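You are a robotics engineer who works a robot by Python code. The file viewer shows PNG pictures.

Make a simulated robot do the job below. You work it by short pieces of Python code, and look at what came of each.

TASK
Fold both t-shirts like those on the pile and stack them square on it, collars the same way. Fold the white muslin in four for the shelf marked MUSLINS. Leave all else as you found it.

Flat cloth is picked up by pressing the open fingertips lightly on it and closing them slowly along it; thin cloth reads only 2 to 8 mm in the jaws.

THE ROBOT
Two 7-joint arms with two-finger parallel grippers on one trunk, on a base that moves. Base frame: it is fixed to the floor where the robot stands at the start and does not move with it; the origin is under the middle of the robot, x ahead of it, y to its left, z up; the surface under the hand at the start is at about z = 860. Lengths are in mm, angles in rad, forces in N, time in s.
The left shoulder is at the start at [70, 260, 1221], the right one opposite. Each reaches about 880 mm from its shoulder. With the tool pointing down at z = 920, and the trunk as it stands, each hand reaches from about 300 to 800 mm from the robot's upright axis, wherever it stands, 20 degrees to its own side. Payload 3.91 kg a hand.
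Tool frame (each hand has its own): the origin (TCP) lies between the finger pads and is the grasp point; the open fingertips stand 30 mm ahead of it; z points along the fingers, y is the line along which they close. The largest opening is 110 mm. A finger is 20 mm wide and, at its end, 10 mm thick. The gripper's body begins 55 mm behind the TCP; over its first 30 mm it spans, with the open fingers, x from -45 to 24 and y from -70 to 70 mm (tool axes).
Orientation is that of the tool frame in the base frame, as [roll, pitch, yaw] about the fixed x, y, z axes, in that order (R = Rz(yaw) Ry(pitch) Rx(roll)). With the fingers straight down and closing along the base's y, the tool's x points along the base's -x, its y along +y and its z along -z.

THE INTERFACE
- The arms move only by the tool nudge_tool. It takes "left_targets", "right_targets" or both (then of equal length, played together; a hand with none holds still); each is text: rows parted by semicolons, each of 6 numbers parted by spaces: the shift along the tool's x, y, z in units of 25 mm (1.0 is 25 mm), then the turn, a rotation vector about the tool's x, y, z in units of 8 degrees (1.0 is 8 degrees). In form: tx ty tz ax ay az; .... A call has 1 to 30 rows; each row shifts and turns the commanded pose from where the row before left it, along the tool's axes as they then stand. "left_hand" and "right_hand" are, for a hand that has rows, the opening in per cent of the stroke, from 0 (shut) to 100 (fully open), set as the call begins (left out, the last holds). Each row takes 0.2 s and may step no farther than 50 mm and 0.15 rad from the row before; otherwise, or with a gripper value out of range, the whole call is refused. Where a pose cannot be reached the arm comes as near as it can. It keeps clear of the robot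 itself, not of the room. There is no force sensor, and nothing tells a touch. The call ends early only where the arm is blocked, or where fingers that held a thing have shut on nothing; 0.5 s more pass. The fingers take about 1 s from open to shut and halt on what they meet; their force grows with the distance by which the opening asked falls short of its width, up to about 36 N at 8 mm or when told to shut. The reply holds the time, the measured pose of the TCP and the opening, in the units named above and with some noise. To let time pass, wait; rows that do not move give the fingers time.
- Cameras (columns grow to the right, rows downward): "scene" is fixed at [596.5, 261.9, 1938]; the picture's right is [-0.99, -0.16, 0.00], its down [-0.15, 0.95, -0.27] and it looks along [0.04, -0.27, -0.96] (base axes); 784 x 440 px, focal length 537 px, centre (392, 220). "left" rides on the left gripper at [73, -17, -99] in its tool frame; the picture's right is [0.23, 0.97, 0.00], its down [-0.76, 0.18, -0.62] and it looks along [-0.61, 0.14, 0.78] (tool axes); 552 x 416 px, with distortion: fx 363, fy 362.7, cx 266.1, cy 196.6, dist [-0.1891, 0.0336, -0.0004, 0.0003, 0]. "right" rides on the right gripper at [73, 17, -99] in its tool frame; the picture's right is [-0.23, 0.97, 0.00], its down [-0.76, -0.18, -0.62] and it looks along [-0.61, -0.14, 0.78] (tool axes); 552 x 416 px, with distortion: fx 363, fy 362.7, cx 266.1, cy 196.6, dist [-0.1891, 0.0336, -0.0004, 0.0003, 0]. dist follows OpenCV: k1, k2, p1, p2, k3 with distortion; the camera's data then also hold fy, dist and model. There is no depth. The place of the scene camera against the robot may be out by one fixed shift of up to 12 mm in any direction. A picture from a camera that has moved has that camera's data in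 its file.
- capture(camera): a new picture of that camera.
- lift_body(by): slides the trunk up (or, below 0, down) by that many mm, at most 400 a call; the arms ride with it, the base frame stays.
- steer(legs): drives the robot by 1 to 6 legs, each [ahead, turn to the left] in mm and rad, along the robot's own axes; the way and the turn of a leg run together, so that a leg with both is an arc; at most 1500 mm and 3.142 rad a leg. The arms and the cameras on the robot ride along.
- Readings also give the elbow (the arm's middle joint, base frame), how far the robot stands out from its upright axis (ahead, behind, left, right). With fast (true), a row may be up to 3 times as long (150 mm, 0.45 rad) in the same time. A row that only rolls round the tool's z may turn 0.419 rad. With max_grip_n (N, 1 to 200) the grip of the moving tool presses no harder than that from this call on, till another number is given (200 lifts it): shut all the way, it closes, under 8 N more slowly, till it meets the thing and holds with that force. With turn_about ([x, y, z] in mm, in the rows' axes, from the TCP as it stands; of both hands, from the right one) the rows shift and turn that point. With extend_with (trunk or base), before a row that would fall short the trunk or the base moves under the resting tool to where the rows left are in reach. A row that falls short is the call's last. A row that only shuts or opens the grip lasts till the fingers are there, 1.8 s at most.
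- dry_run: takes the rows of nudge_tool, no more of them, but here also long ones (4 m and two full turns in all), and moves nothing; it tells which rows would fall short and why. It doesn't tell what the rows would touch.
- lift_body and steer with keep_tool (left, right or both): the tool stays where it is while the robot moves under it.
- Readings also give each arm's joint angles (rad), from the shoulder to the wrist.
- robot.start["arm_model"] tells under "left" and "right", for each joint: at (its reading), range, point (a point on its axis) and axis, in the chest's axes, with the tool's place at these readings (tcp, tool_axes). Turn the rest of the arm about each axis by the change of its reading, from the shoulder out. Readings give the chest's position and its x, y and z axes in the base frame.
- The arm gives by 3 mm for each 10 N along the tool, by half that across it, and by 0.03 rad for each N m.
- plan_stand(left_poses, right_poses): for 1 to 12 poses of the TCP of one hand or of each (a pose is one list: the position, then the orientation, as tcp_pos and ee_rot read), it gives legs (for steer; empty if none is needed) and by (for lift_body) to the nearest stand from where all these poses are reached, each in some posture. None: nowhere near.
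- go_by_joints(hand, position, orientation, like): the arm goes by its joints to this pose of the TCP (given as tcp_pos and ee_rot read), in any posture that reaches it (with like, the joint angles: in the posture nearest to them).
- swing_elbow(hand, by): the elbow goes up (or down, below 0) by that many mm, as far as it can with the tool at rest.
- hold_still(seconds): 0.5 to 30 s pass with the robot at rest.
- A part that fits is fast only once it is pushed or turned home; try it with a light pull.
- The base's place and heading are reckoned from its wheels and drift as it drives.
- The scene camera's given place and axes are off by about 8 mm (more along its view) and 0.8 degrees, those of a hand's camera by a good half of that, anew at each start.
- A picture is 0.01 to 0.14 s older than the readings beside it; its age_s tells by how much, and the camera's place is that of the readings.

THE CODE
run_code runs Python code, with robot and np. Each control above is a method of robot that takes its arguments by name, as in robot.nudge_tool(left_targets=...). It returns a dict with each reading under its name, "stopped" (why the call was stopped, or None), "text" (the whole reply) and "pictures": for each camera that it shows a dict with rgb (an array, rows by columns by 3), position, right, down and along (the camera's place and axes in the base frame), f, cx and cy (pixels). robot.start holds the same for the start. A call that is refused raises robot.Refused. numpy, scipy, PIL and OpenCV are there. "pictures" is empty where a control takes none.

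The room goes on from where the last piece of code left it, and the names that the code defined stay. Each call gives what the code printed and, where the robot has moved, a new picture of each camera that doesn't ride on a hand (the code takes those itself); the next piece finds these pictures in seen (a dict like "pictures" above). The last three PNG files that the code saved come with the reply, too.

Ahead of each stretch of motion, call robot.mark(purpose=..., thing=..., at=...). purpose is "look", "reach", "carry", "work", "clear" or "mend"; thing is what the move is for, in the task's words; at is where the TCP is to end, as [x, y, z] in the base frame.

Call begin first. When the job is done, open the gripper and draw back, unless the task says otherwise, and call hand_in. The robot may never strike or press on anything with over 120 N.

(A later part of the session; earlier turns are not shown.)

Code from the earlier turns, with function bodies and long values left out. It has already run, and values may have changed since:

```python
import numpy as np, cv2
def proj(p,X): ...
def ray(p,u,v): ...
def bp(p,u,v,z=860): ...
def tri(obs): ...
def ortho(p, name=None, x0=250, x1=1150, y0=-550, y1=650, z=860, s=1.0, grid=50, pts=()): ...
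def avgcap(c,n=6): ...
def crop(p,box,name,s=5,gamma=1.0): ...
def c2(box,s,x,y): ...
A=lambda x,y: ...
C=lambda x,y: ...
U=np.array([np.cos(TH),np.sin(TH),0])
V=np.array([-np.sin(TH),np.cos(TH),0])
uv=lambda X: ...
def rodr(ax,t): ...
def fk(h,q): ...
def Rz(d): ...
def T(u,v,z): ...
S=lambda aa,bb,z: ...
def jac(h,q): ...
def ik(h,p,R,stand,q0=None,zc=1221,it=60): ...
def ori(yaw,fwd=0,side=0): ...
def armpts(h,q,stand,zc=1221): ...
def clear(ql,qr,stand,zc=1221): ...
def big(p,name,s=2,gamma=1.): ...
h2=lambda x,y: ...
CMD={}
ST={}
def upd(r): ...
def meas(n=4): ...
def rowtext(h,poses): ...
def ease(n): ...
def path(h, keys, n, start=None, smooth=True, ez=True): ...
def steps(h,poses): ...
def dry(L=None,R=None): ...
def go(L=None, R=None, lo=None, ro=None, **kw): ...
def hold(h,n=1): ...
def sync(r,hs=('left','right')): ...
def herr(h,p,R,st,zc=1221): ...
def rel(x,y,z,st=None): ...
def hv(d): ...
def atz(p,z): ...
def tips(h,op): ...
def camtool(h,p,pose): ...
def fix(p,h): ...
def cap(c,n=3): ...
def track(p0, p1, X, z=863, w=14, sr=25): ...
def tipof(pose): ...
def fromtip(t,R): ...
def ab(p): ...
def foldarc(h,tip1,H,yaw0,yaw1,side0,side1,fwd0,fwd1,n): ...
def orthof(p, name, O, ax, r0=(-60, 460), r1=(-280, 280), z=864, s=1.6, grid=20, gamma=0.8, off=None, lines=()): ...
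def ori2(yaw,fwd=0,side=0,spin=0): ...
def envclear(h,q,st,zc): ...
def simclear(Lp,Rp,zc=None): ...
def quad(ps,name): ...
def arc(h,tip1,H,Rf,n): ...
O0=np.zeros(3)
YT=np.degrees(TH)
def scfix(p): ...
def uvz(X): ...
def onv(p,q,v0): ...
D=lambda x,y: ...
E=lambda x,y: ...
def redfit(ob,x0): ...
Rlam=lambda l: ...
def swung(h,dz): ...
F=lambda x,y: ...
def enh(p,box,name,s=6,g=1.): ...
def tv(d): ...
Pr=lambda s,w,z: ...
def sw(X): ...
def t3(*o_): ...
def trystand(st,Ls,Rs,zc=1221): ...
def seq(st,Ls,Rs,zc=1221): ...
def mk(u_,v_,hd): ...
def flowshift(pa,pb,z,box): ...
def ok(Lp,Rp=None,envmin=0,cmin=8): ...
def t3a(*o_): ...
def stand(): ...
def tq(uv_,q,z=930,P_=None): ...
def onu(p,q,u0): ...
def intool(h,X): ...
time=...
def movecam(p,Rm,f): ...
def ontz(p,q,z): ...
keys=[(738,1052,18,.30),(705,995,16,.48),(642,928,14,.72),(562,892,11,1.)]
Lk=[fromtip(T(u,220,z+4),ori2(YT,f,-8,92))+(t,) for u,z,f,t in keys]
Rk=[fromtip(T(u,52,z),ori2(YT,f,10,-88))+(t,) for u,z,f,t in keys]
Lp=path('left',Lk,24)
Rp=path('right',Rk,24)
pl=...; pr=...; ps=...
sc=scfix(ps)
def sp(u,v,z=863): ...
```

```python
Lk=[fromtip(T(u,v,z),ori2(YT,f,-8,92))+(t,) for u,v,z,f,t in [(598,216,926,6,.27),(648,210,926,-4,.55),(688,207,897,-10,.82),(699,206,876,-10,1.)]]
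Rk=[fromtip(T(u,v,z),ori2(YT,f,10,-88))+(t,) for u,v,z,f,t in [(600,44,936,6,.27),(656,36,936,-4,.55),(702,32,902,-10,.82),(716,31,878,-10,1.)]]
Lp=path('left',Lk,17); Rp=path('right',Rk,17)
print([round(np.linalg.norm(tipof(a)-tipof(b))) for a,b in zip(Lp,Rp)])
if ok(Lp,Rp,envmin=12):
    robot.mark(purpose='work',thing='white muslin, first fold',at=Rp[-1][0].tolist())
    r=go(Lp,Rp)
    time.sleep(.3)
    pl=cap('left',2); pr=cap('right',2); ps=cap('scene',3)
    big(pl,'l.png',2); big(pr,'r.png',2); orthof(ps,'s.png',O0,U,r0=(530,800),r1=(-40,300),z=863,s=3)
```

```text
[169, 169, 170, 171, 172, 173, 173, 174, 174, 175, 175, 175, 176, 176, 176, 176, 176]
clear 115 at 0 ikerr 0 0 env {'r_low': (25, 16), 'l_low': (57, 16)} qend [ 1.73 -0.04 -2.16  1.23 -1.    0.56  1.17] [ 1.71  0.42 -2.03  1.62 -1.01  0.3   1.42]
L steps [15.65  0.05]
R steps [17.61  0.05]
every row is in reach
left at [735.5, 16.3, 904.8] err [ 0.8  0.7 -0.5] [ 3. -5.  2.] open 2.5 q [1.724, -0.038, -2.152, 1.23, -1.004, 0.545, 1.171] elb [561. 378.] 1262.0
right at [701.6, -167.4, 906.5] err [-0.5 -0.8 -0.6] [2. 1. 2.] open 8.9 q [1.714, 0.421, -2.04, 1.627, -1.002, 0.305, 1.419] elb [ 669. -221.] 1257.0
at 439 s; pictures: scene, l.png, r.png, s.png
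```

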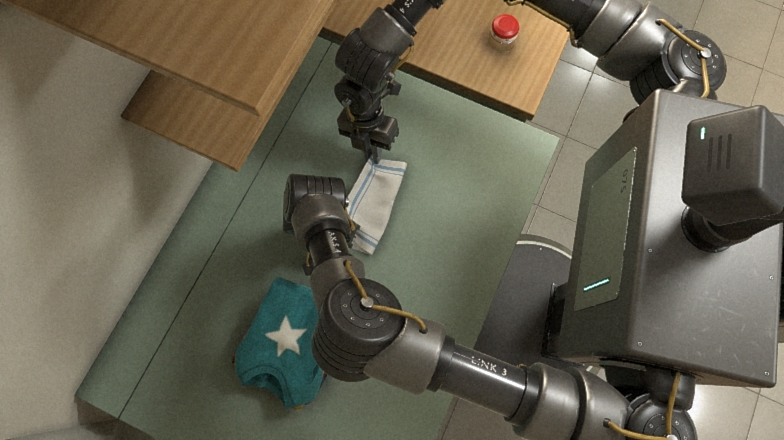

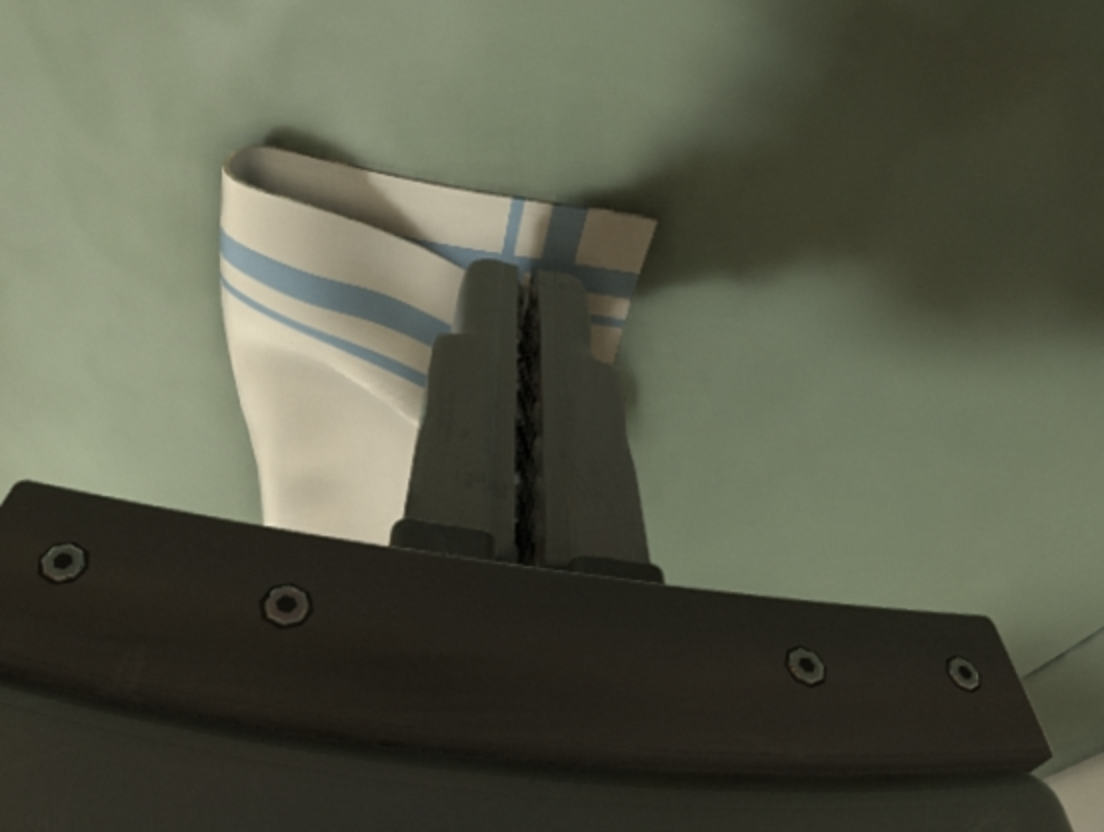

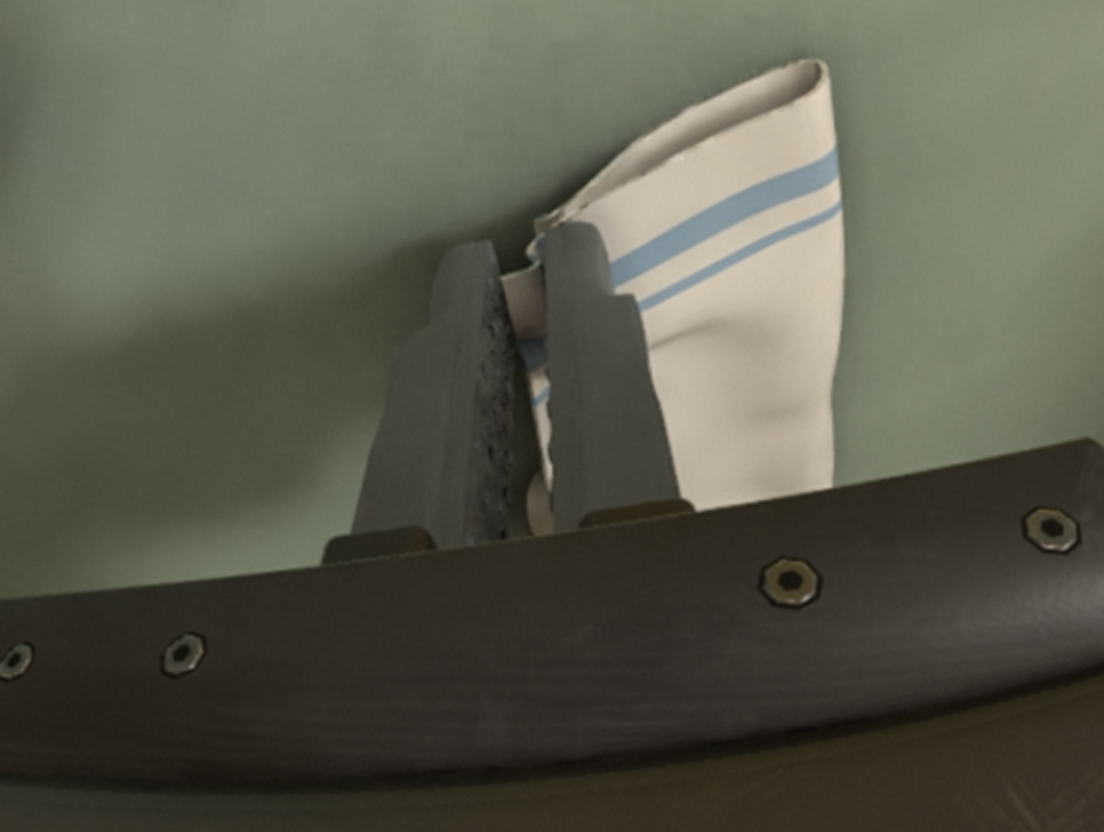

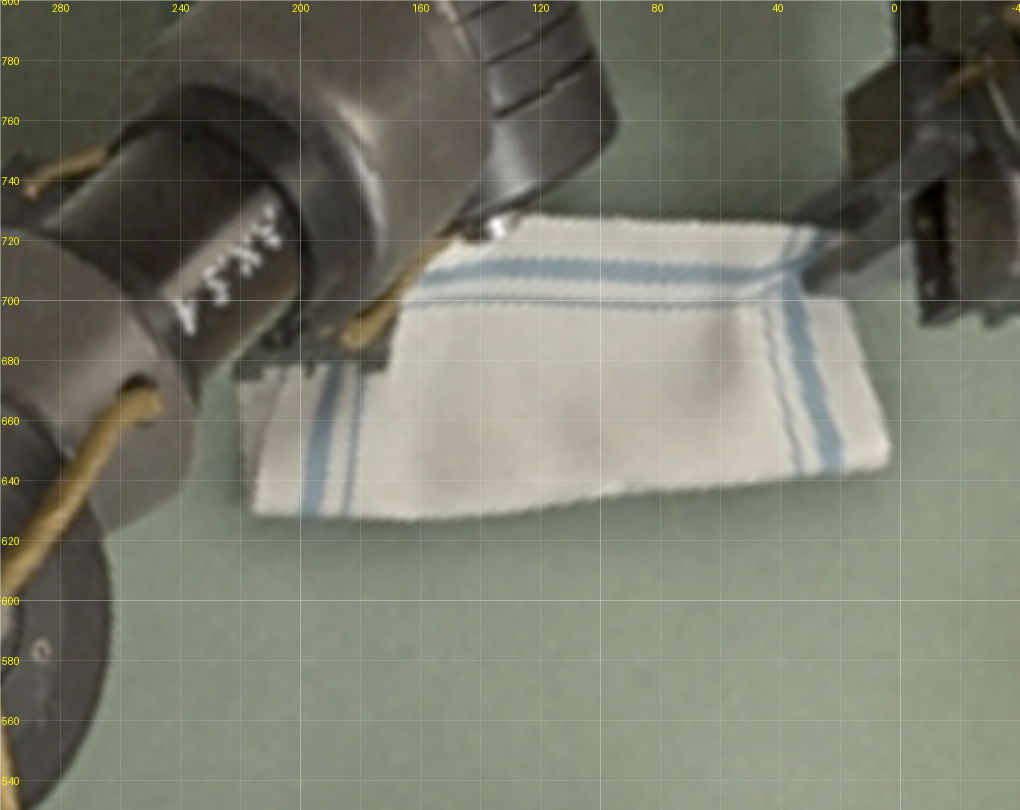

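```python
sc=scfix(ps)
def uvf(X): return np.array([X@U,X@V,X[2]]).round(1)
print('A',uvf(bp(pl,329,110,862)),'edge',uvf(bp(pl,258,99,862)),uvf(bp(pl,180,85,862)),uvf(bp(pl,135,74,862)),'far edge',uvf(bp(pl,307,181,862)))
print('foldL',t3((pl,112,84),sp(629,216)))
for z in(868,874,880): print('top edge L',z,[uvf(bp(pl,*q,z)) for q in [(130,94),(180,110),(232,133)]],'thick',[uvf(bp(pl,*q,z)) for q in [(112,123),(170,148),(222,167)]])
print('foldR',t3((pr,413,37),sp(645,3)))
print('bottom edge R',[uvf(bp(pr,*q,862)) for q in [(400,30),(345,53),(315,73)]],uvf(bp(pr,268,109,870)))
for z in(868,874,880): print('top edge R',z,[uvf(bp(pr,*q,z)) for q in [(400,47),(340,78),(285,108)]])
crop(pl,(90,50,350,290),'l.png',4,.8); crop(pr,(200,10,440,290),'r.png',4,.7)
```

```text
A [721.5 230.6 862. ] edge [692.  224.2 862. ] [657.3 218.6 862. ] [635.6 217.  862. ] far edge [726.2 190.1 862. ]
foldL (array([629., 216., 872.]), array([1.5, 1.5]))
top edge L 868 [array([636.5, 210. , 868. ]), array([660.7, 210.1, 868. ]), array([685.6, 207.2, 868. ])] thick [array([627.1, 190.2, 868. ]), array([658.1, 186.8, 868. ]), array([684.9, 186. , 868. ])]
top edge L 874 [array([639.5, 214.4, 874. ]), array([662.6, 214.5, 874. ]), array([686.3, 211.7, 874. ])] thick [array([630.6, 195.5, 874. ]), array([660.1, 192.3, 874. ]), array([685.7, 191.5, 874. ])]
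top edge L 880 [array([642.6, 218.7, 880. ]), array([664.5, 218.8, 880. ]), array([687.1, 216.2, 880. ])] thick [array([634. , 200.8, 880. ]), array([662.2, 197.7, 880. ]), array([686.5, 197. , 880. ])]
foldR (array([646.,   7., 868.]), array([2.5, 2.5]))
bottom edge R [array([651. ,   6.9, 862. ]), array([675.1,  11.4, 862. ]), array([688.3,  16.9, 862. ])] [710.9  22.3 870. ]
top edge R 868 [array([654.,  11., 868.]), array([679.9,  18.4, 868. ]), array([703.9,  25.4, 868. ])]
top edge R 874 [array([657.3,   7.5, 874. ]), array([682. ,  14.5, 874. ]), array([704.8,  21.2, 874. ])]
top edge R 880 [array([660.6,   4. , 880. ]), array([684. ,  10.7, 880. ]), array([705.6,  17. , 880. ])]
at 439 s; pictures: l.png, r.png
```

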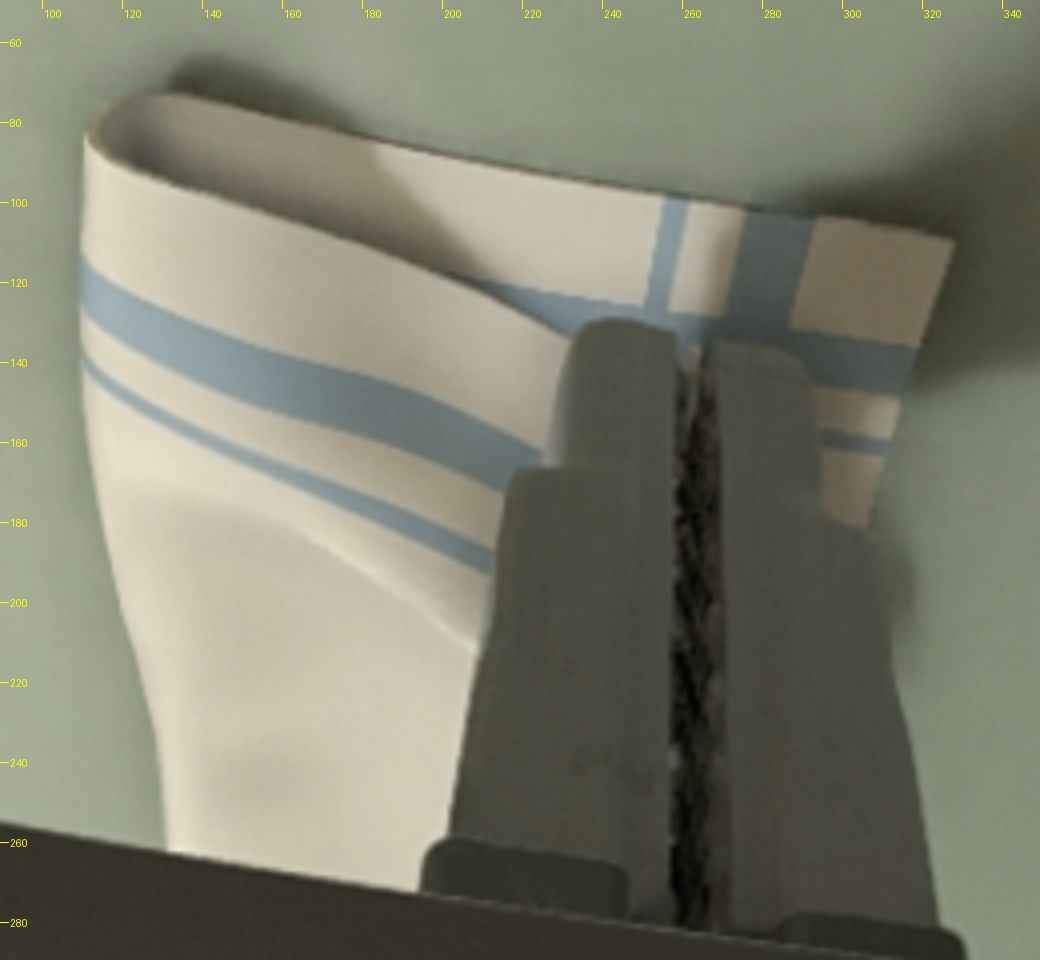

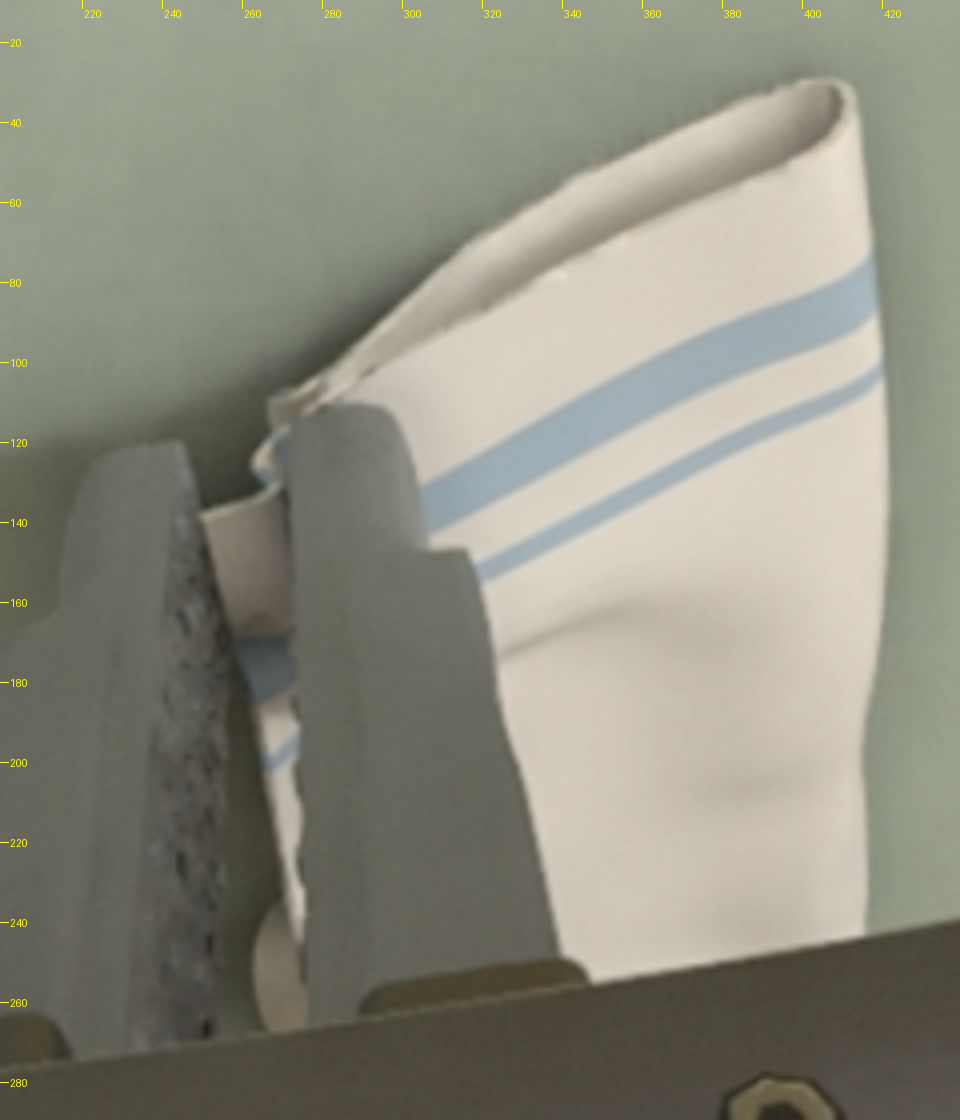

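```python
Lp=path('left',[fromtip(T(688,215,871),ori2(YT+6,-3,-6,90))],5)
Rp=path('right',[fromtip(T(711,30,875),ori2(YT+8,-3,8,-90))],5)
if ok(Lp,Rp,envmin=12):
    robot.mark(purpose='work',thing='white muslin, first fold',at=Rp[-1][0].tolist())
    r=go(Lp,Rp)
    Lp=path('left',[fromtip(T(697,216,872),ori2(YT+6,0,-6,90))],3)
    Rp=path('right',[fromtip(T(717,31,876),ori2(YT+8,0,8,-90))],3)
    r=go(Lp,Rp,lo=28,ro=28)
    time.sleep(.4)
    pl=cap('left',2); pr=cap('right',2); ps=cap('scene',3)
    crop(pl,(70,30,400,290),'l.png',3,.8); crop(pr,(150,0,470,290),'r.png',3,.7); orthof(ps,'s.png',O0,U,r0=(560,800),r1=(-40,300),z=863,s=3)
```

```text
clear 122 at 0 ikerr 0 0 env {'l_low': (61, 0), 'r_low': (28, 0)} qend [ 1.73  0.05 -2.1   1.46 -0.98  0.3   1.34] [ 1.74  0.4  -2.06  1.73 -1.    0.16  1.4 ]
L steps [4.44 0.04]
R steps [2.12 0.04]
every row is in reach
left at [722.9, 27.7, 900.6] err [ 0.5  0.3 -0.2] [-0.  0.  2.] open 2.5 q [1.731, 0.052, -2.094, 1.454, -0.983, 0.293, 1.333] elb [555. 411.] 1266.0
right at [694.1, -165.5, 904.9] err [-0.3 -1.3  0.2] [ 7. -3. -2.] open 8.9 q [1.735, 0.414, -2.056, 1.733, -0.998, 0.159, 1.395] elb [ 668. -218.] 1265.0
left at [730.8, 26.7, 901.0] err [ 1.   0.5 -0.8] [4. 3. 1.] open 28.6 q [1.735, 0.052, -2.096, 1.463, -0.974, 0.244, 1.337] elb [554. 412.] 1267.0
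right at [697.7, -165.4, 905.4] err [-1.3 -0.7 -0.3] [-2.  1. -2.] open 27.8 q [1.738, 0.415, -2.058, 1.759, -0.997, 0.098, 1.41] elb [ 668. -219.] 1266.0
at 442 s; pictures: scene, l.png, r.png, s.png
```

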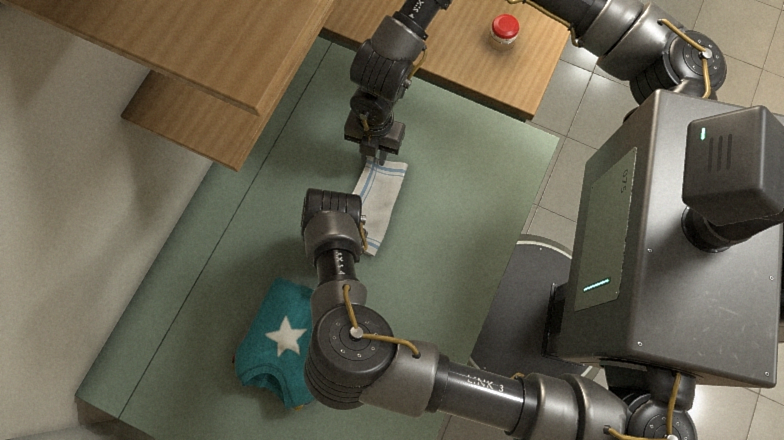

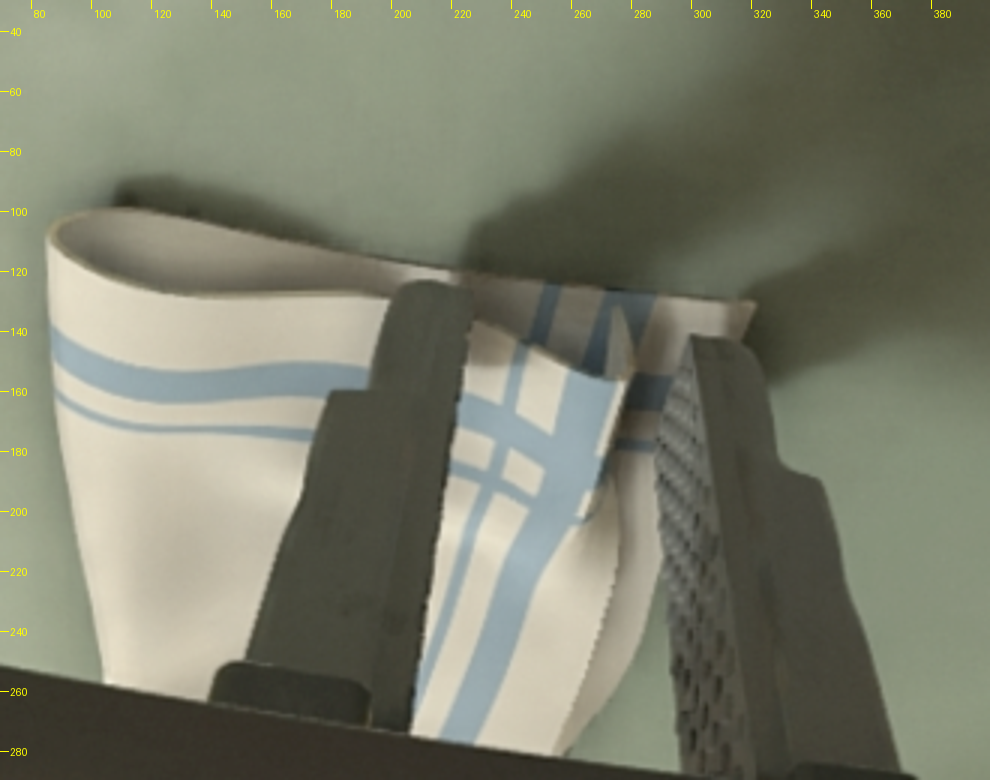

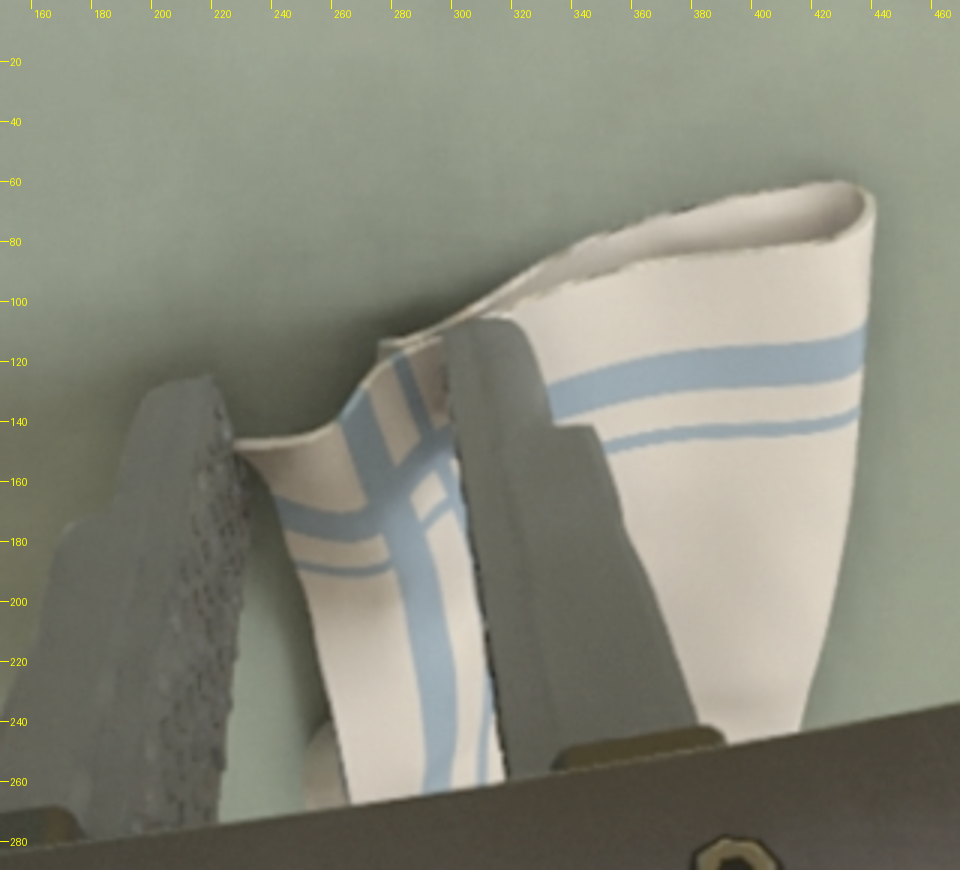

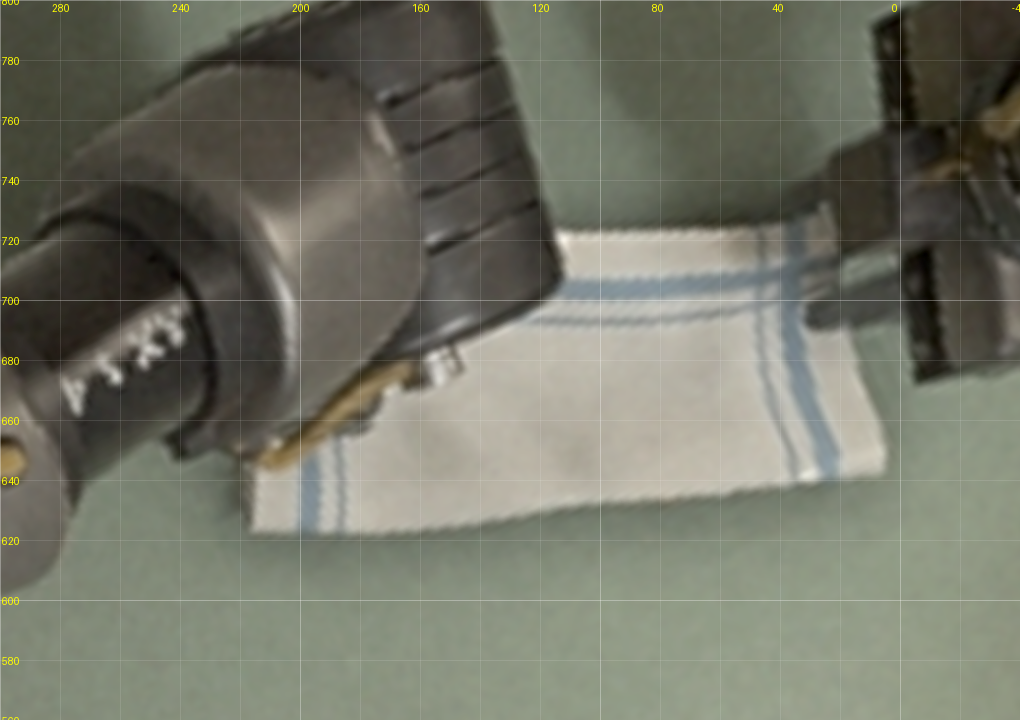

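```python
YC=YT+9
Lp=path('left',[fromtip(T(699,217,900),ori2(YT+6,0,-6,90))+(.3,),fromtip(T(690,222,935),ori2(YT+7,3,-6,90))+(1,)],14)
Rp=path('right',[fromtip(T(721,30,902),ori2(YT+8,0,7,-80))+(.2,),fromtip(T(684,24,925),ori2(YC,0,0,0))+(1,)],14)
print(steps('right',Rp))
if ok(Lp,Rp,envmin=12):
    robot.mark(purpose='reach',thing='right end of the white muslin',at=Rp[-1][0].tolist())
    r=go(Lp,Rp,ro=40)
    time.sleep(.3)
    pl=cap('left',2); pr=cap('right',2); ps=cap('scene',3)
    big(pl,'l.png',2); big(pr,'r.png',2); orthof(ps,'s.png',O0,U,r0=(560,800),r1=(-40,300),z=863,s=3)
```

```text
[8.55 0.16]
clear 86 at 10 ikerr 0 0 env {'r_low': (53, 0), 'l_low': (87, 5), 'r_up': (72, 13)} qend [ 1.86  0.12 -2.03  1.62 -1.02  0.23  1.43] [ 1.97  0.28 -2.22  1.91 -0.96  0.19  0.05]
STEP too big right [8.55 0.16] 14
L steps [6.79 0.01]
R steps [8.55 0.16]
every row is in reach
at 442 s; pictures: scene
```

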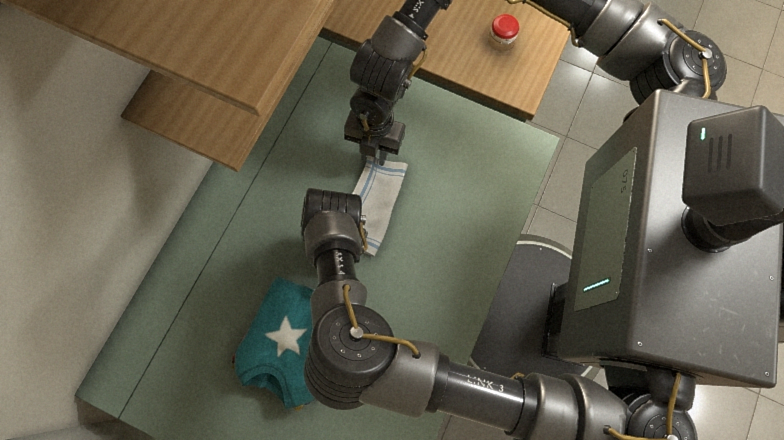

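```python
Lp=path('left',[fromtip(T(699,217,900),ori2(YT+6,0,-6,90))+(.3,),fromtip(T(690,222,935),ori2(YT+7,3,-6,90))+(1,)],16)
Rp=path('right',[fromtip(T(721,30,902),ori2(YT+8,0,7,-80))+(.18,),fromtip(T(684,24,925),ori2(YC,0,0,0))+(1,)],16)
if ok(Lp,Rp,envmin=12):
    robot.mark(purpose='reach',thing='right end of the white muslin',at=Rp[-1][0].tolist())
    r=go(Lp,Rp)
    time.sleep(.3)
    pl=cap('left',2); pr=cap('right',2); ps=cap('scene',3)
    big(pl,'l.png',2); big(pr,'r.png',2); orthof(ps,'s.png',O0,U,r0=(560,800),r1=(-40,300),z=863,s=3)
```

```text
clear 86 at 12 ikerr 0 0 env {'r_low': (53, 0), 'l_low': (87, 6), 'r_up': (72, 15)} qend [ 1.86  0.12 -2.03  1.62 -1.02  0.23  1.43] [ 1.97  0.28 -2.22  1.91 -0.96  0.19  0.05]
L steps [5.97 0.01]
R steps [8.24 0.14]
every row is in reach
left at [723.2, 34.6, 964.4] err [ 0.1  0.5 -0.4] [ 4. -0.  0.] open 28.6 q [1.861, 0.113, -2.037, 1.62, -1.012, 0.232, 1.433] elb [541. 431.] 1316.0
right at [665.0, -159.4, 954.3] err [-0.8 -0.9 -0.7] [ 1.  2. -1.] open 27.8 q [1.963, 0.288, -2.211, 1.913, -0.962, 0.192, 0.047] elb [ 654. -178.] 1345.0
at 445 s; pictures: scene, l.png, r.png, s.png
```

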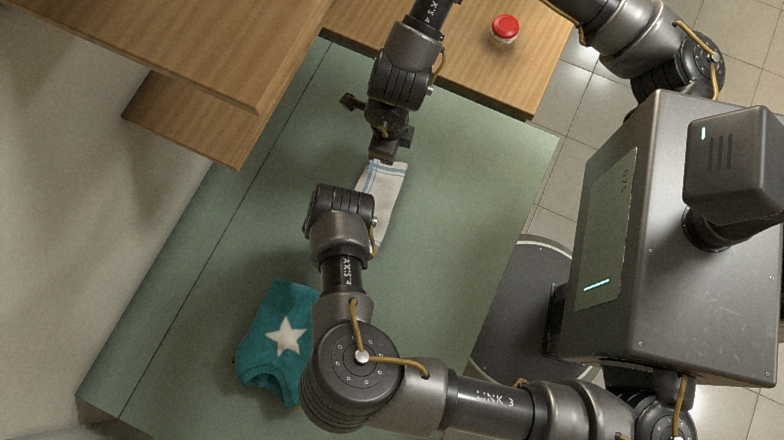

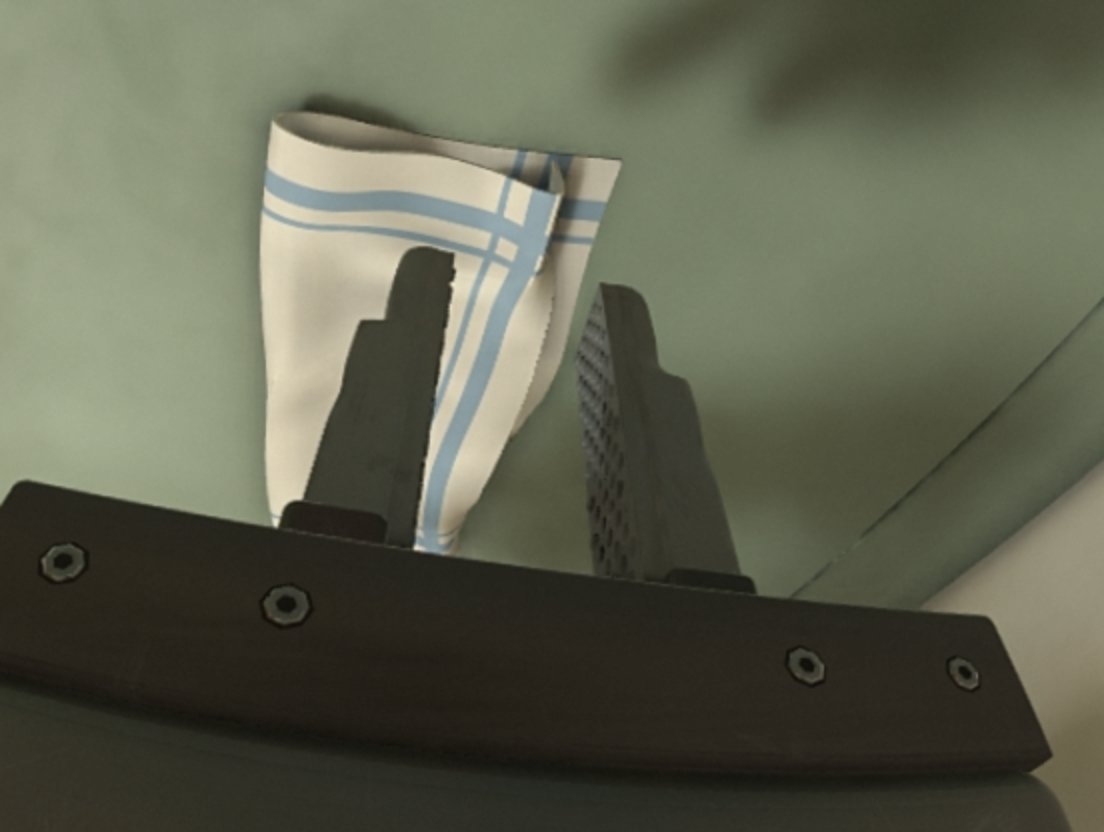

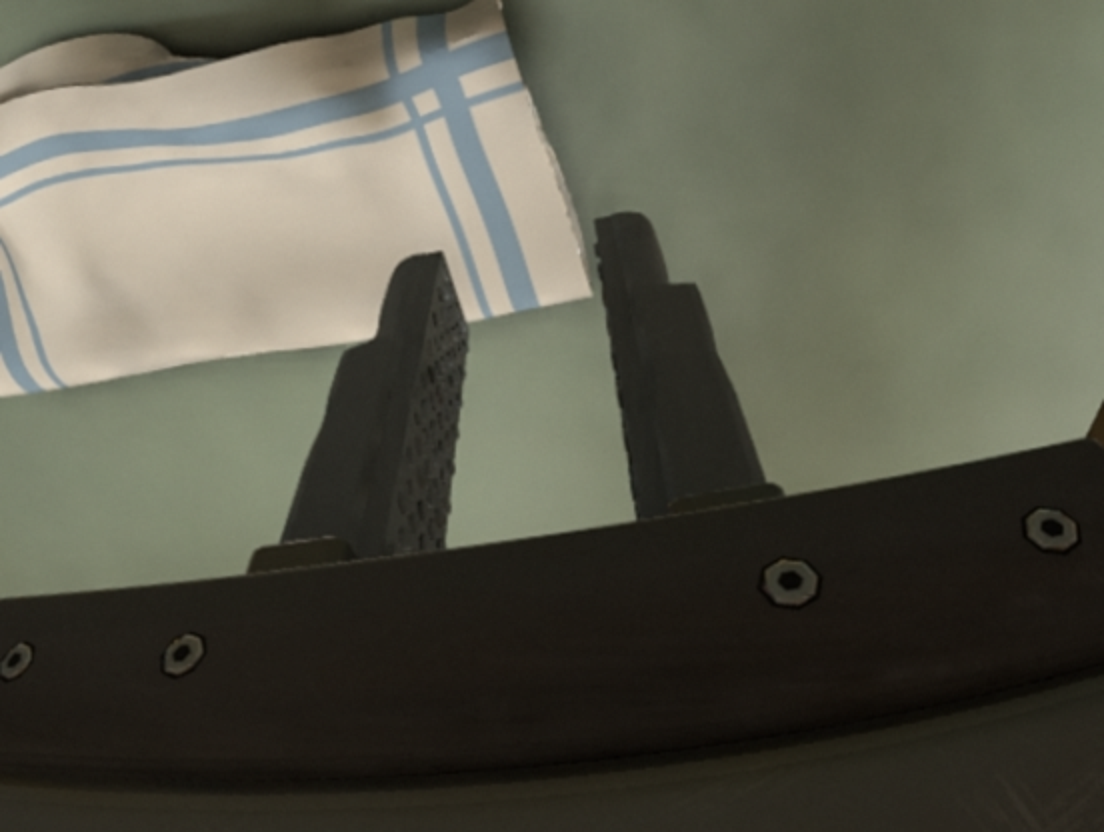

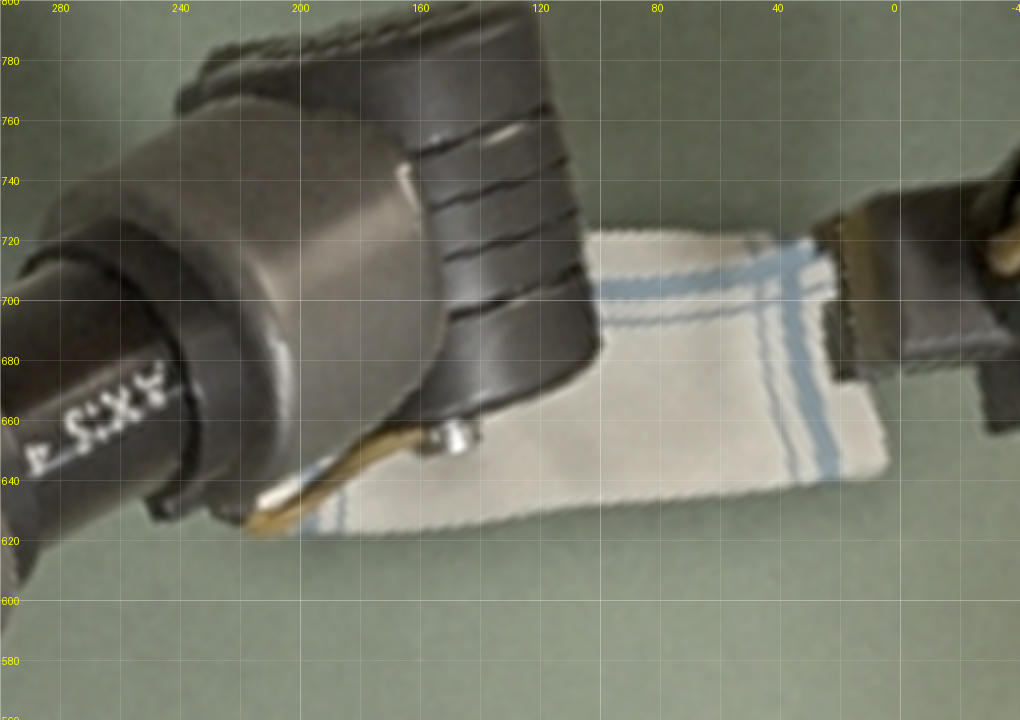

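```python
pc,Rc=CMD['left']; p0=np.array([730.8,26.7,901.0]); R0=ori2(YT+6,0,-6,90); Rm=R0@Rc.T
pc=np.array(ST['left_tcp_pos']); old=movecam(pl,Rm,lambda X:p0+Rm@(X-pc))
for nm,a,b in [('foot',(274,132),(277,78)),('ridge',(278,157),(281,97)),('inner',(266,203),(269,135)),('A',(321,130),(311,80)),('thin@edge',(243,145),(255,88)),('fold',(86,108),(136,61))]:
    print(nm,t3((old,*a),(pl,*b)))
crop(pl,(120,40,330,290),'l.png',4,.8)
orthof(pl,'s.png',O0,U,r0=(600,760),r1=(-20,260),z=865,s=3.6,grid=10)
orthof(pr,'r.png',O0,U,r0=(600,760),r1=(-20,260),z=868,s=3.6,grid=10)
```

```text
foot (array([700., 229., 871.]), array([0.5, 0.5]))
ridge (array([705., 222., 876.]), array([0.3, 0.3]))
inner (array([708., 196., 878.]), array([0.9, 0.9]))
A (array([722., 230., 859.]), array([0.4, 0.4]))
thin@edge (array([690., 221., 874.]), array([0.3, 0.3]))
fold (array([622., 214., 868.]), array([0.2, 0.2]))
at 445 s; pictures: l.png, s.png, r.png
```

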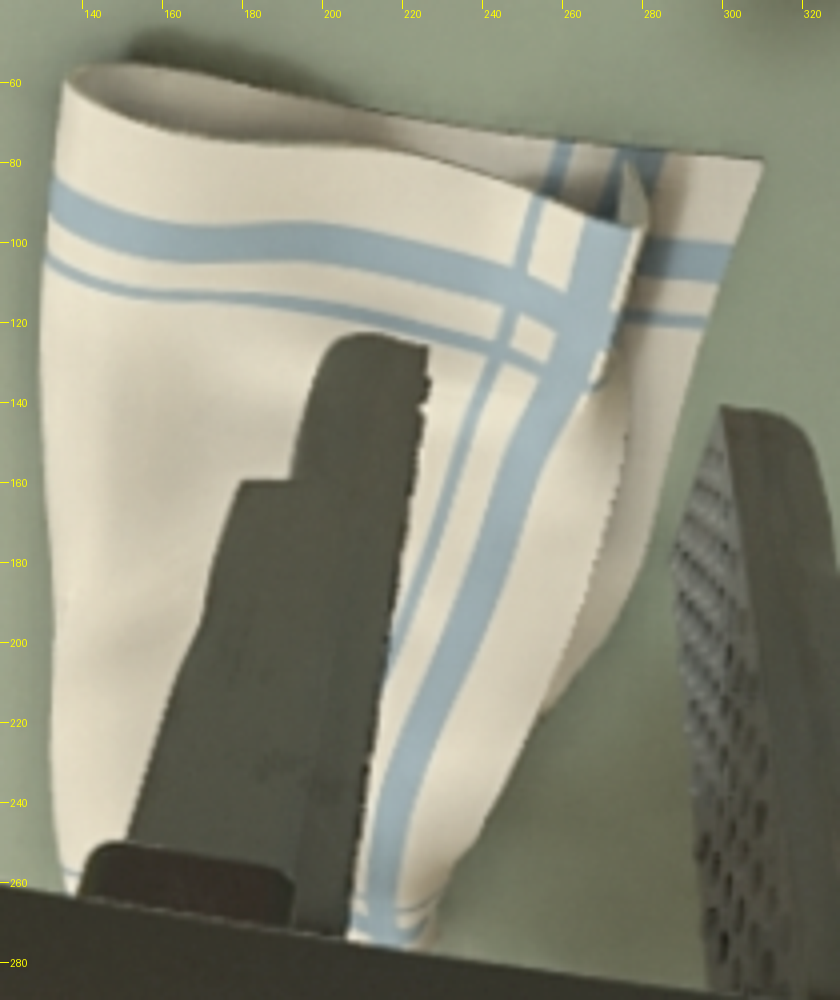

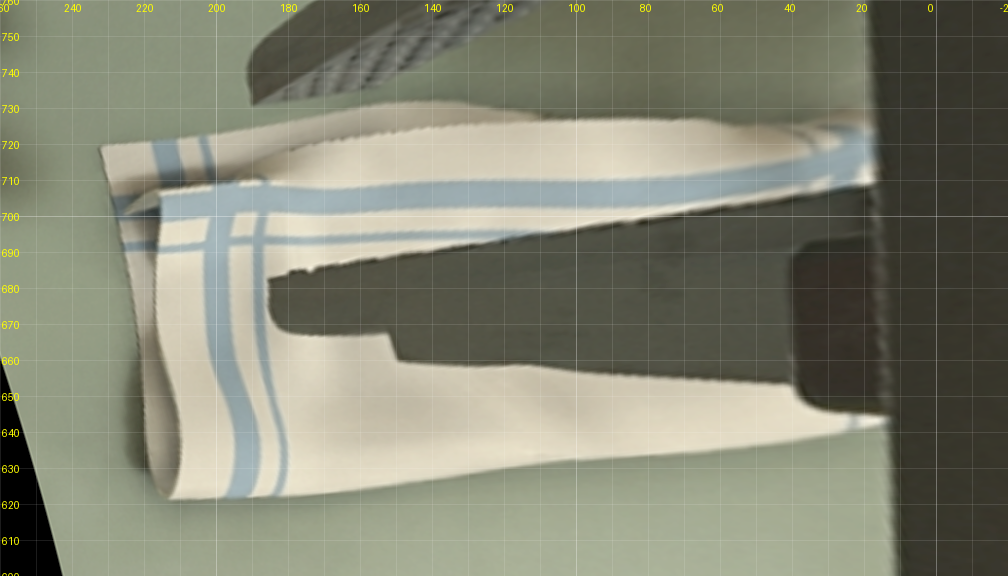

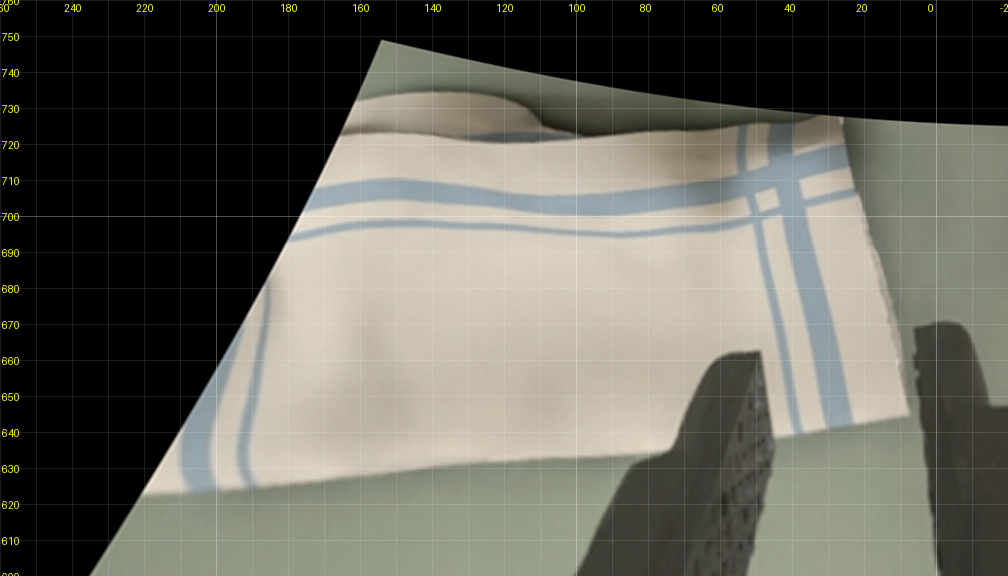

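```python
YC=YT+8
Lp=path('left',[fromtip(T(660,262,1000),ori2(YT+5,5,-12,90))+(.4,),fromtip(T(610,320,1060),ori2(YT+5,8,-15,90))+(1,)],12)
Rp=path('right',[fromtip(T(673,100,915),ori2(YC,0,0,0))+(.5,),fromtip(T(670,118.5,884),ori2(YC,0,0,0))+(.78,),fromtip(T(670,118.5,864),ori2(YC,0,0,0))+(1,)],12)
if ok(Lp,Rp,envmin=12):
    robot.mark(purpose='reach',thing='middle of the half-folded white muslin',at=Rp[-1][0].tolist())
    r=go(Lp,Rp,ro=42)
    pl=cap('left',2); pr=cap('right',2); ps=cap('scene',3)
    big(pl,'l.png',2); big(pr,'r.png',2); orthof(ps,'s.png',O0,U,r0=(560,800),r1=(-40,300),z=863,s=3)
```

```text
clear 84 at 1 ikerr 0 0 env {'r_up': (73, 0)} qend [ 2.12  0.6  -1.93  2.1  -1.01  0.28  1.42] [ 1.8   0.03 -2.19  1.69 -0.94  0.17  0.13]
L steps [19.4   0.03]
R steps [15.26  0.  ]
every row is in reach
left at [670.3, 156.2, 1088.0] err [-0.2  1.3 -0.7] [ 1. -0. -1.] open 28.6 q [2.114, 0.604, -1.92, 2.098, -1.025, 0.281, 1.414] elb [425. 586.] 1381.0
right at [676.9, -63.5, 893.6] err [-0.5  0.2 -0.4] [ 0. -0. -2.] open 41.9 q [1.81, 0.031, -2.206, 1.691, -0.923, 0.168, 0.141] elb [656. -79.] 1293.0
at 448 s; pictures: scene, l.png, r.png, s.png
```

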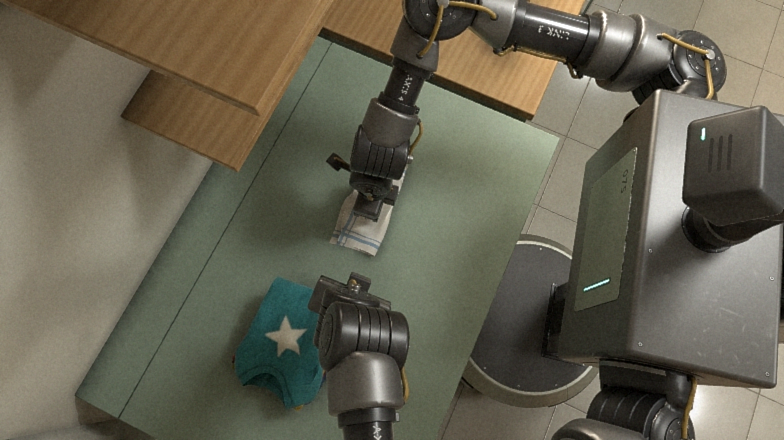

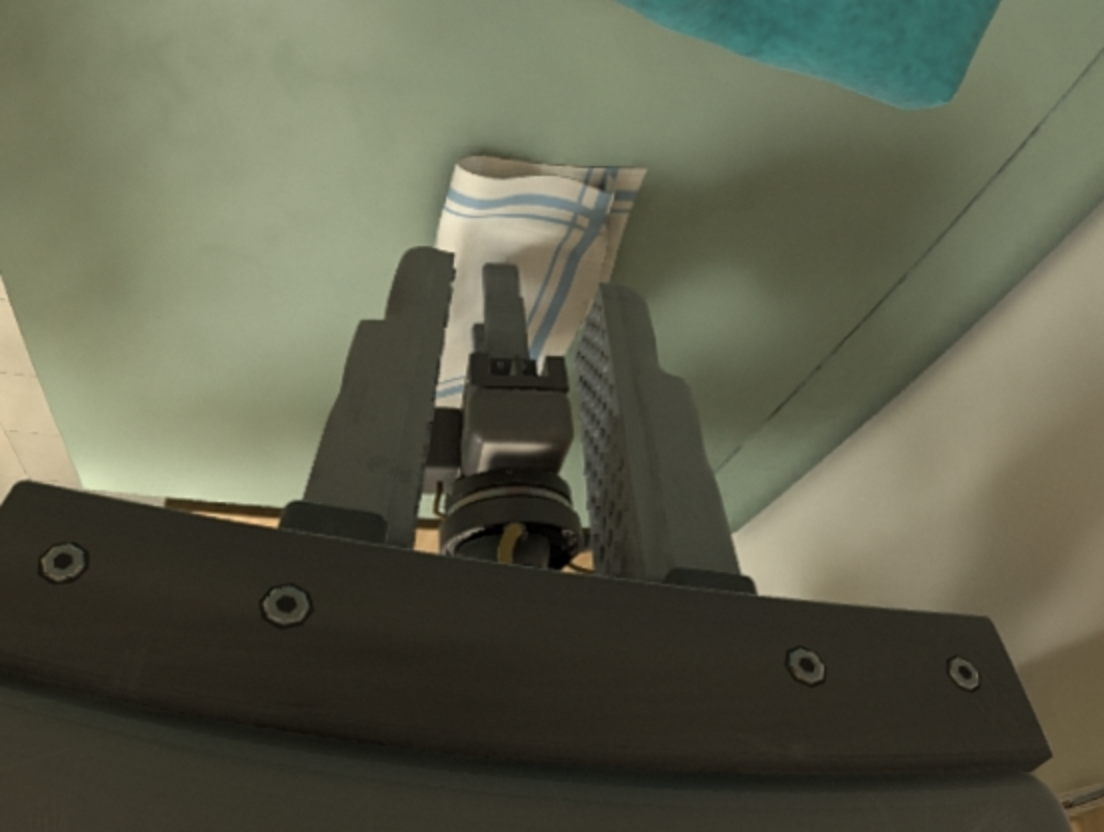

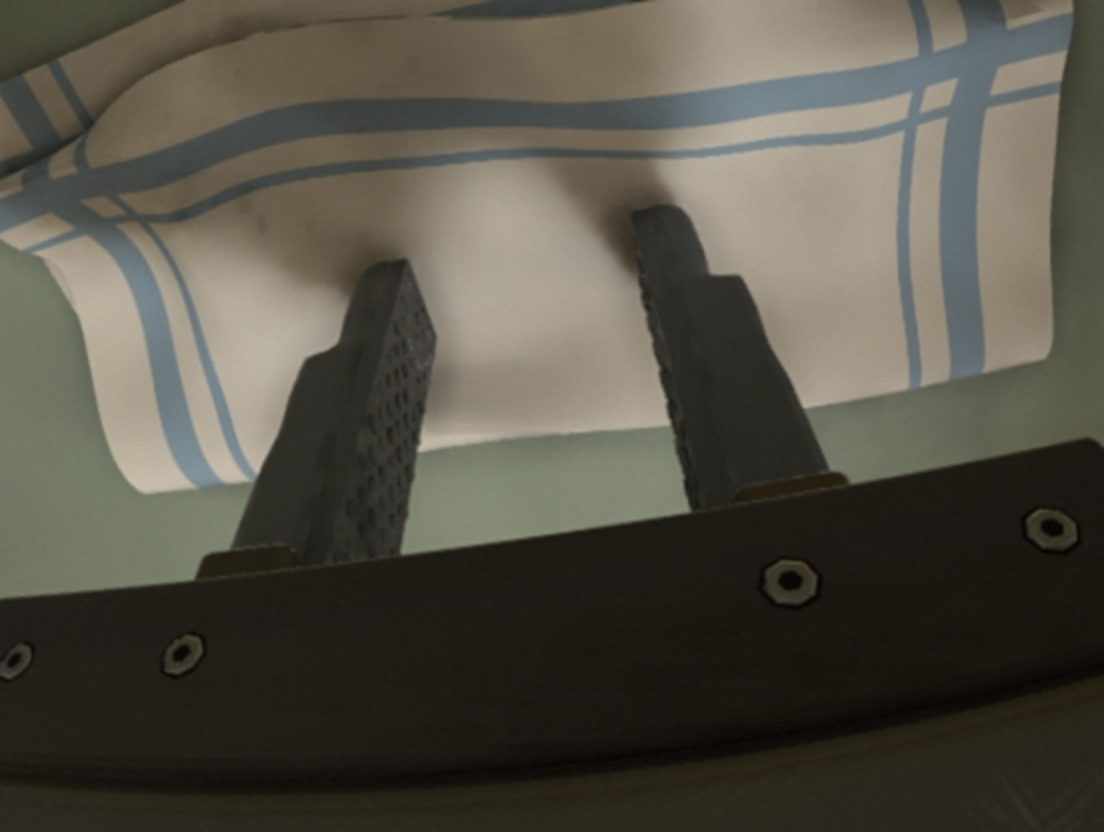

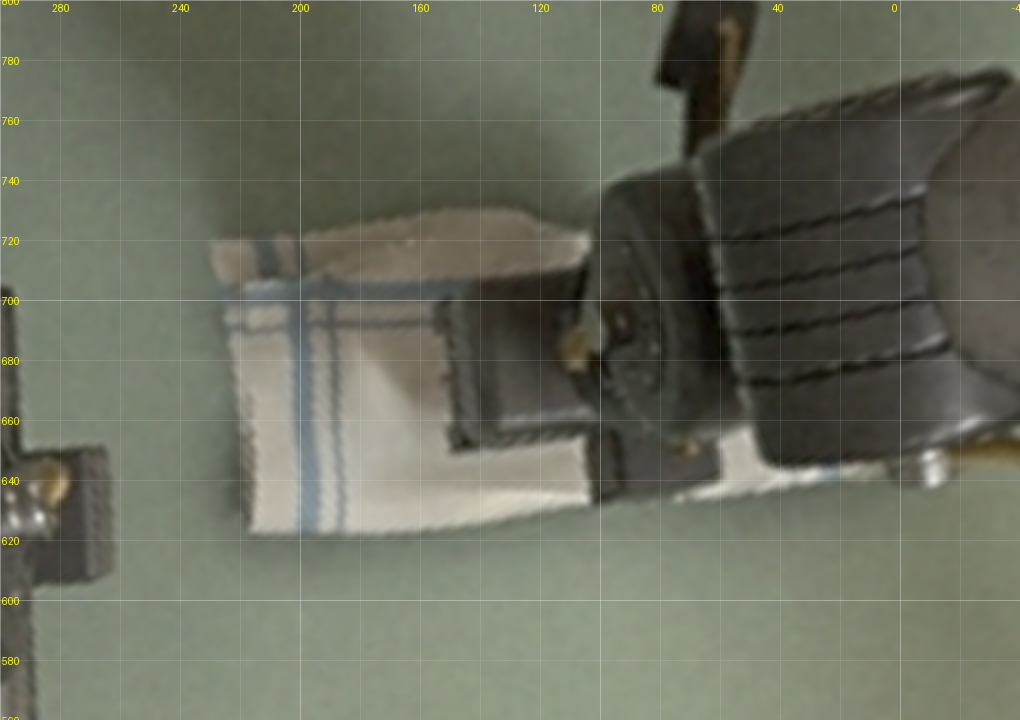

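```python
for nm,q,z in [('L edge',(38,155),869),('L fold',(70,246),870),('R edge',(526,110),870),('R fold',(525,179),870),('L thin',(95,160),868),('R thin',(451,110),869)]:
    print(nm,intool('right',bp(pr,*q,z)))
Rp=path('right',[fromtip(T(670,118.5,862),ori2(YC,0,0,0))],2)
robot.mark(purpose='work',thing='white muslin, pinch both layers on the middle line',at=Rp[-1][0].tolist())
r=go(None,Rp)
```

```text
L edge [ 19. -93.  -5.]
L fold [ -32. -108.   -6.]
R edge [ -5. 105.  -6.]
R fold [-41. 112.  -6.]
L thin [ 10. -69.  -4.]
R thin [-0. 73. -5.]
right at [677.0, -63.7, 892.2] err [-0.4 -0.   0.2] [ 0. -2. -2.] open 41.9 q [1.806, 0.03, -2.208, 1.689, -0.923, 0.164, 0.14] elb [656. -78.] 1292.0
at 449 s; pictures: scene
```

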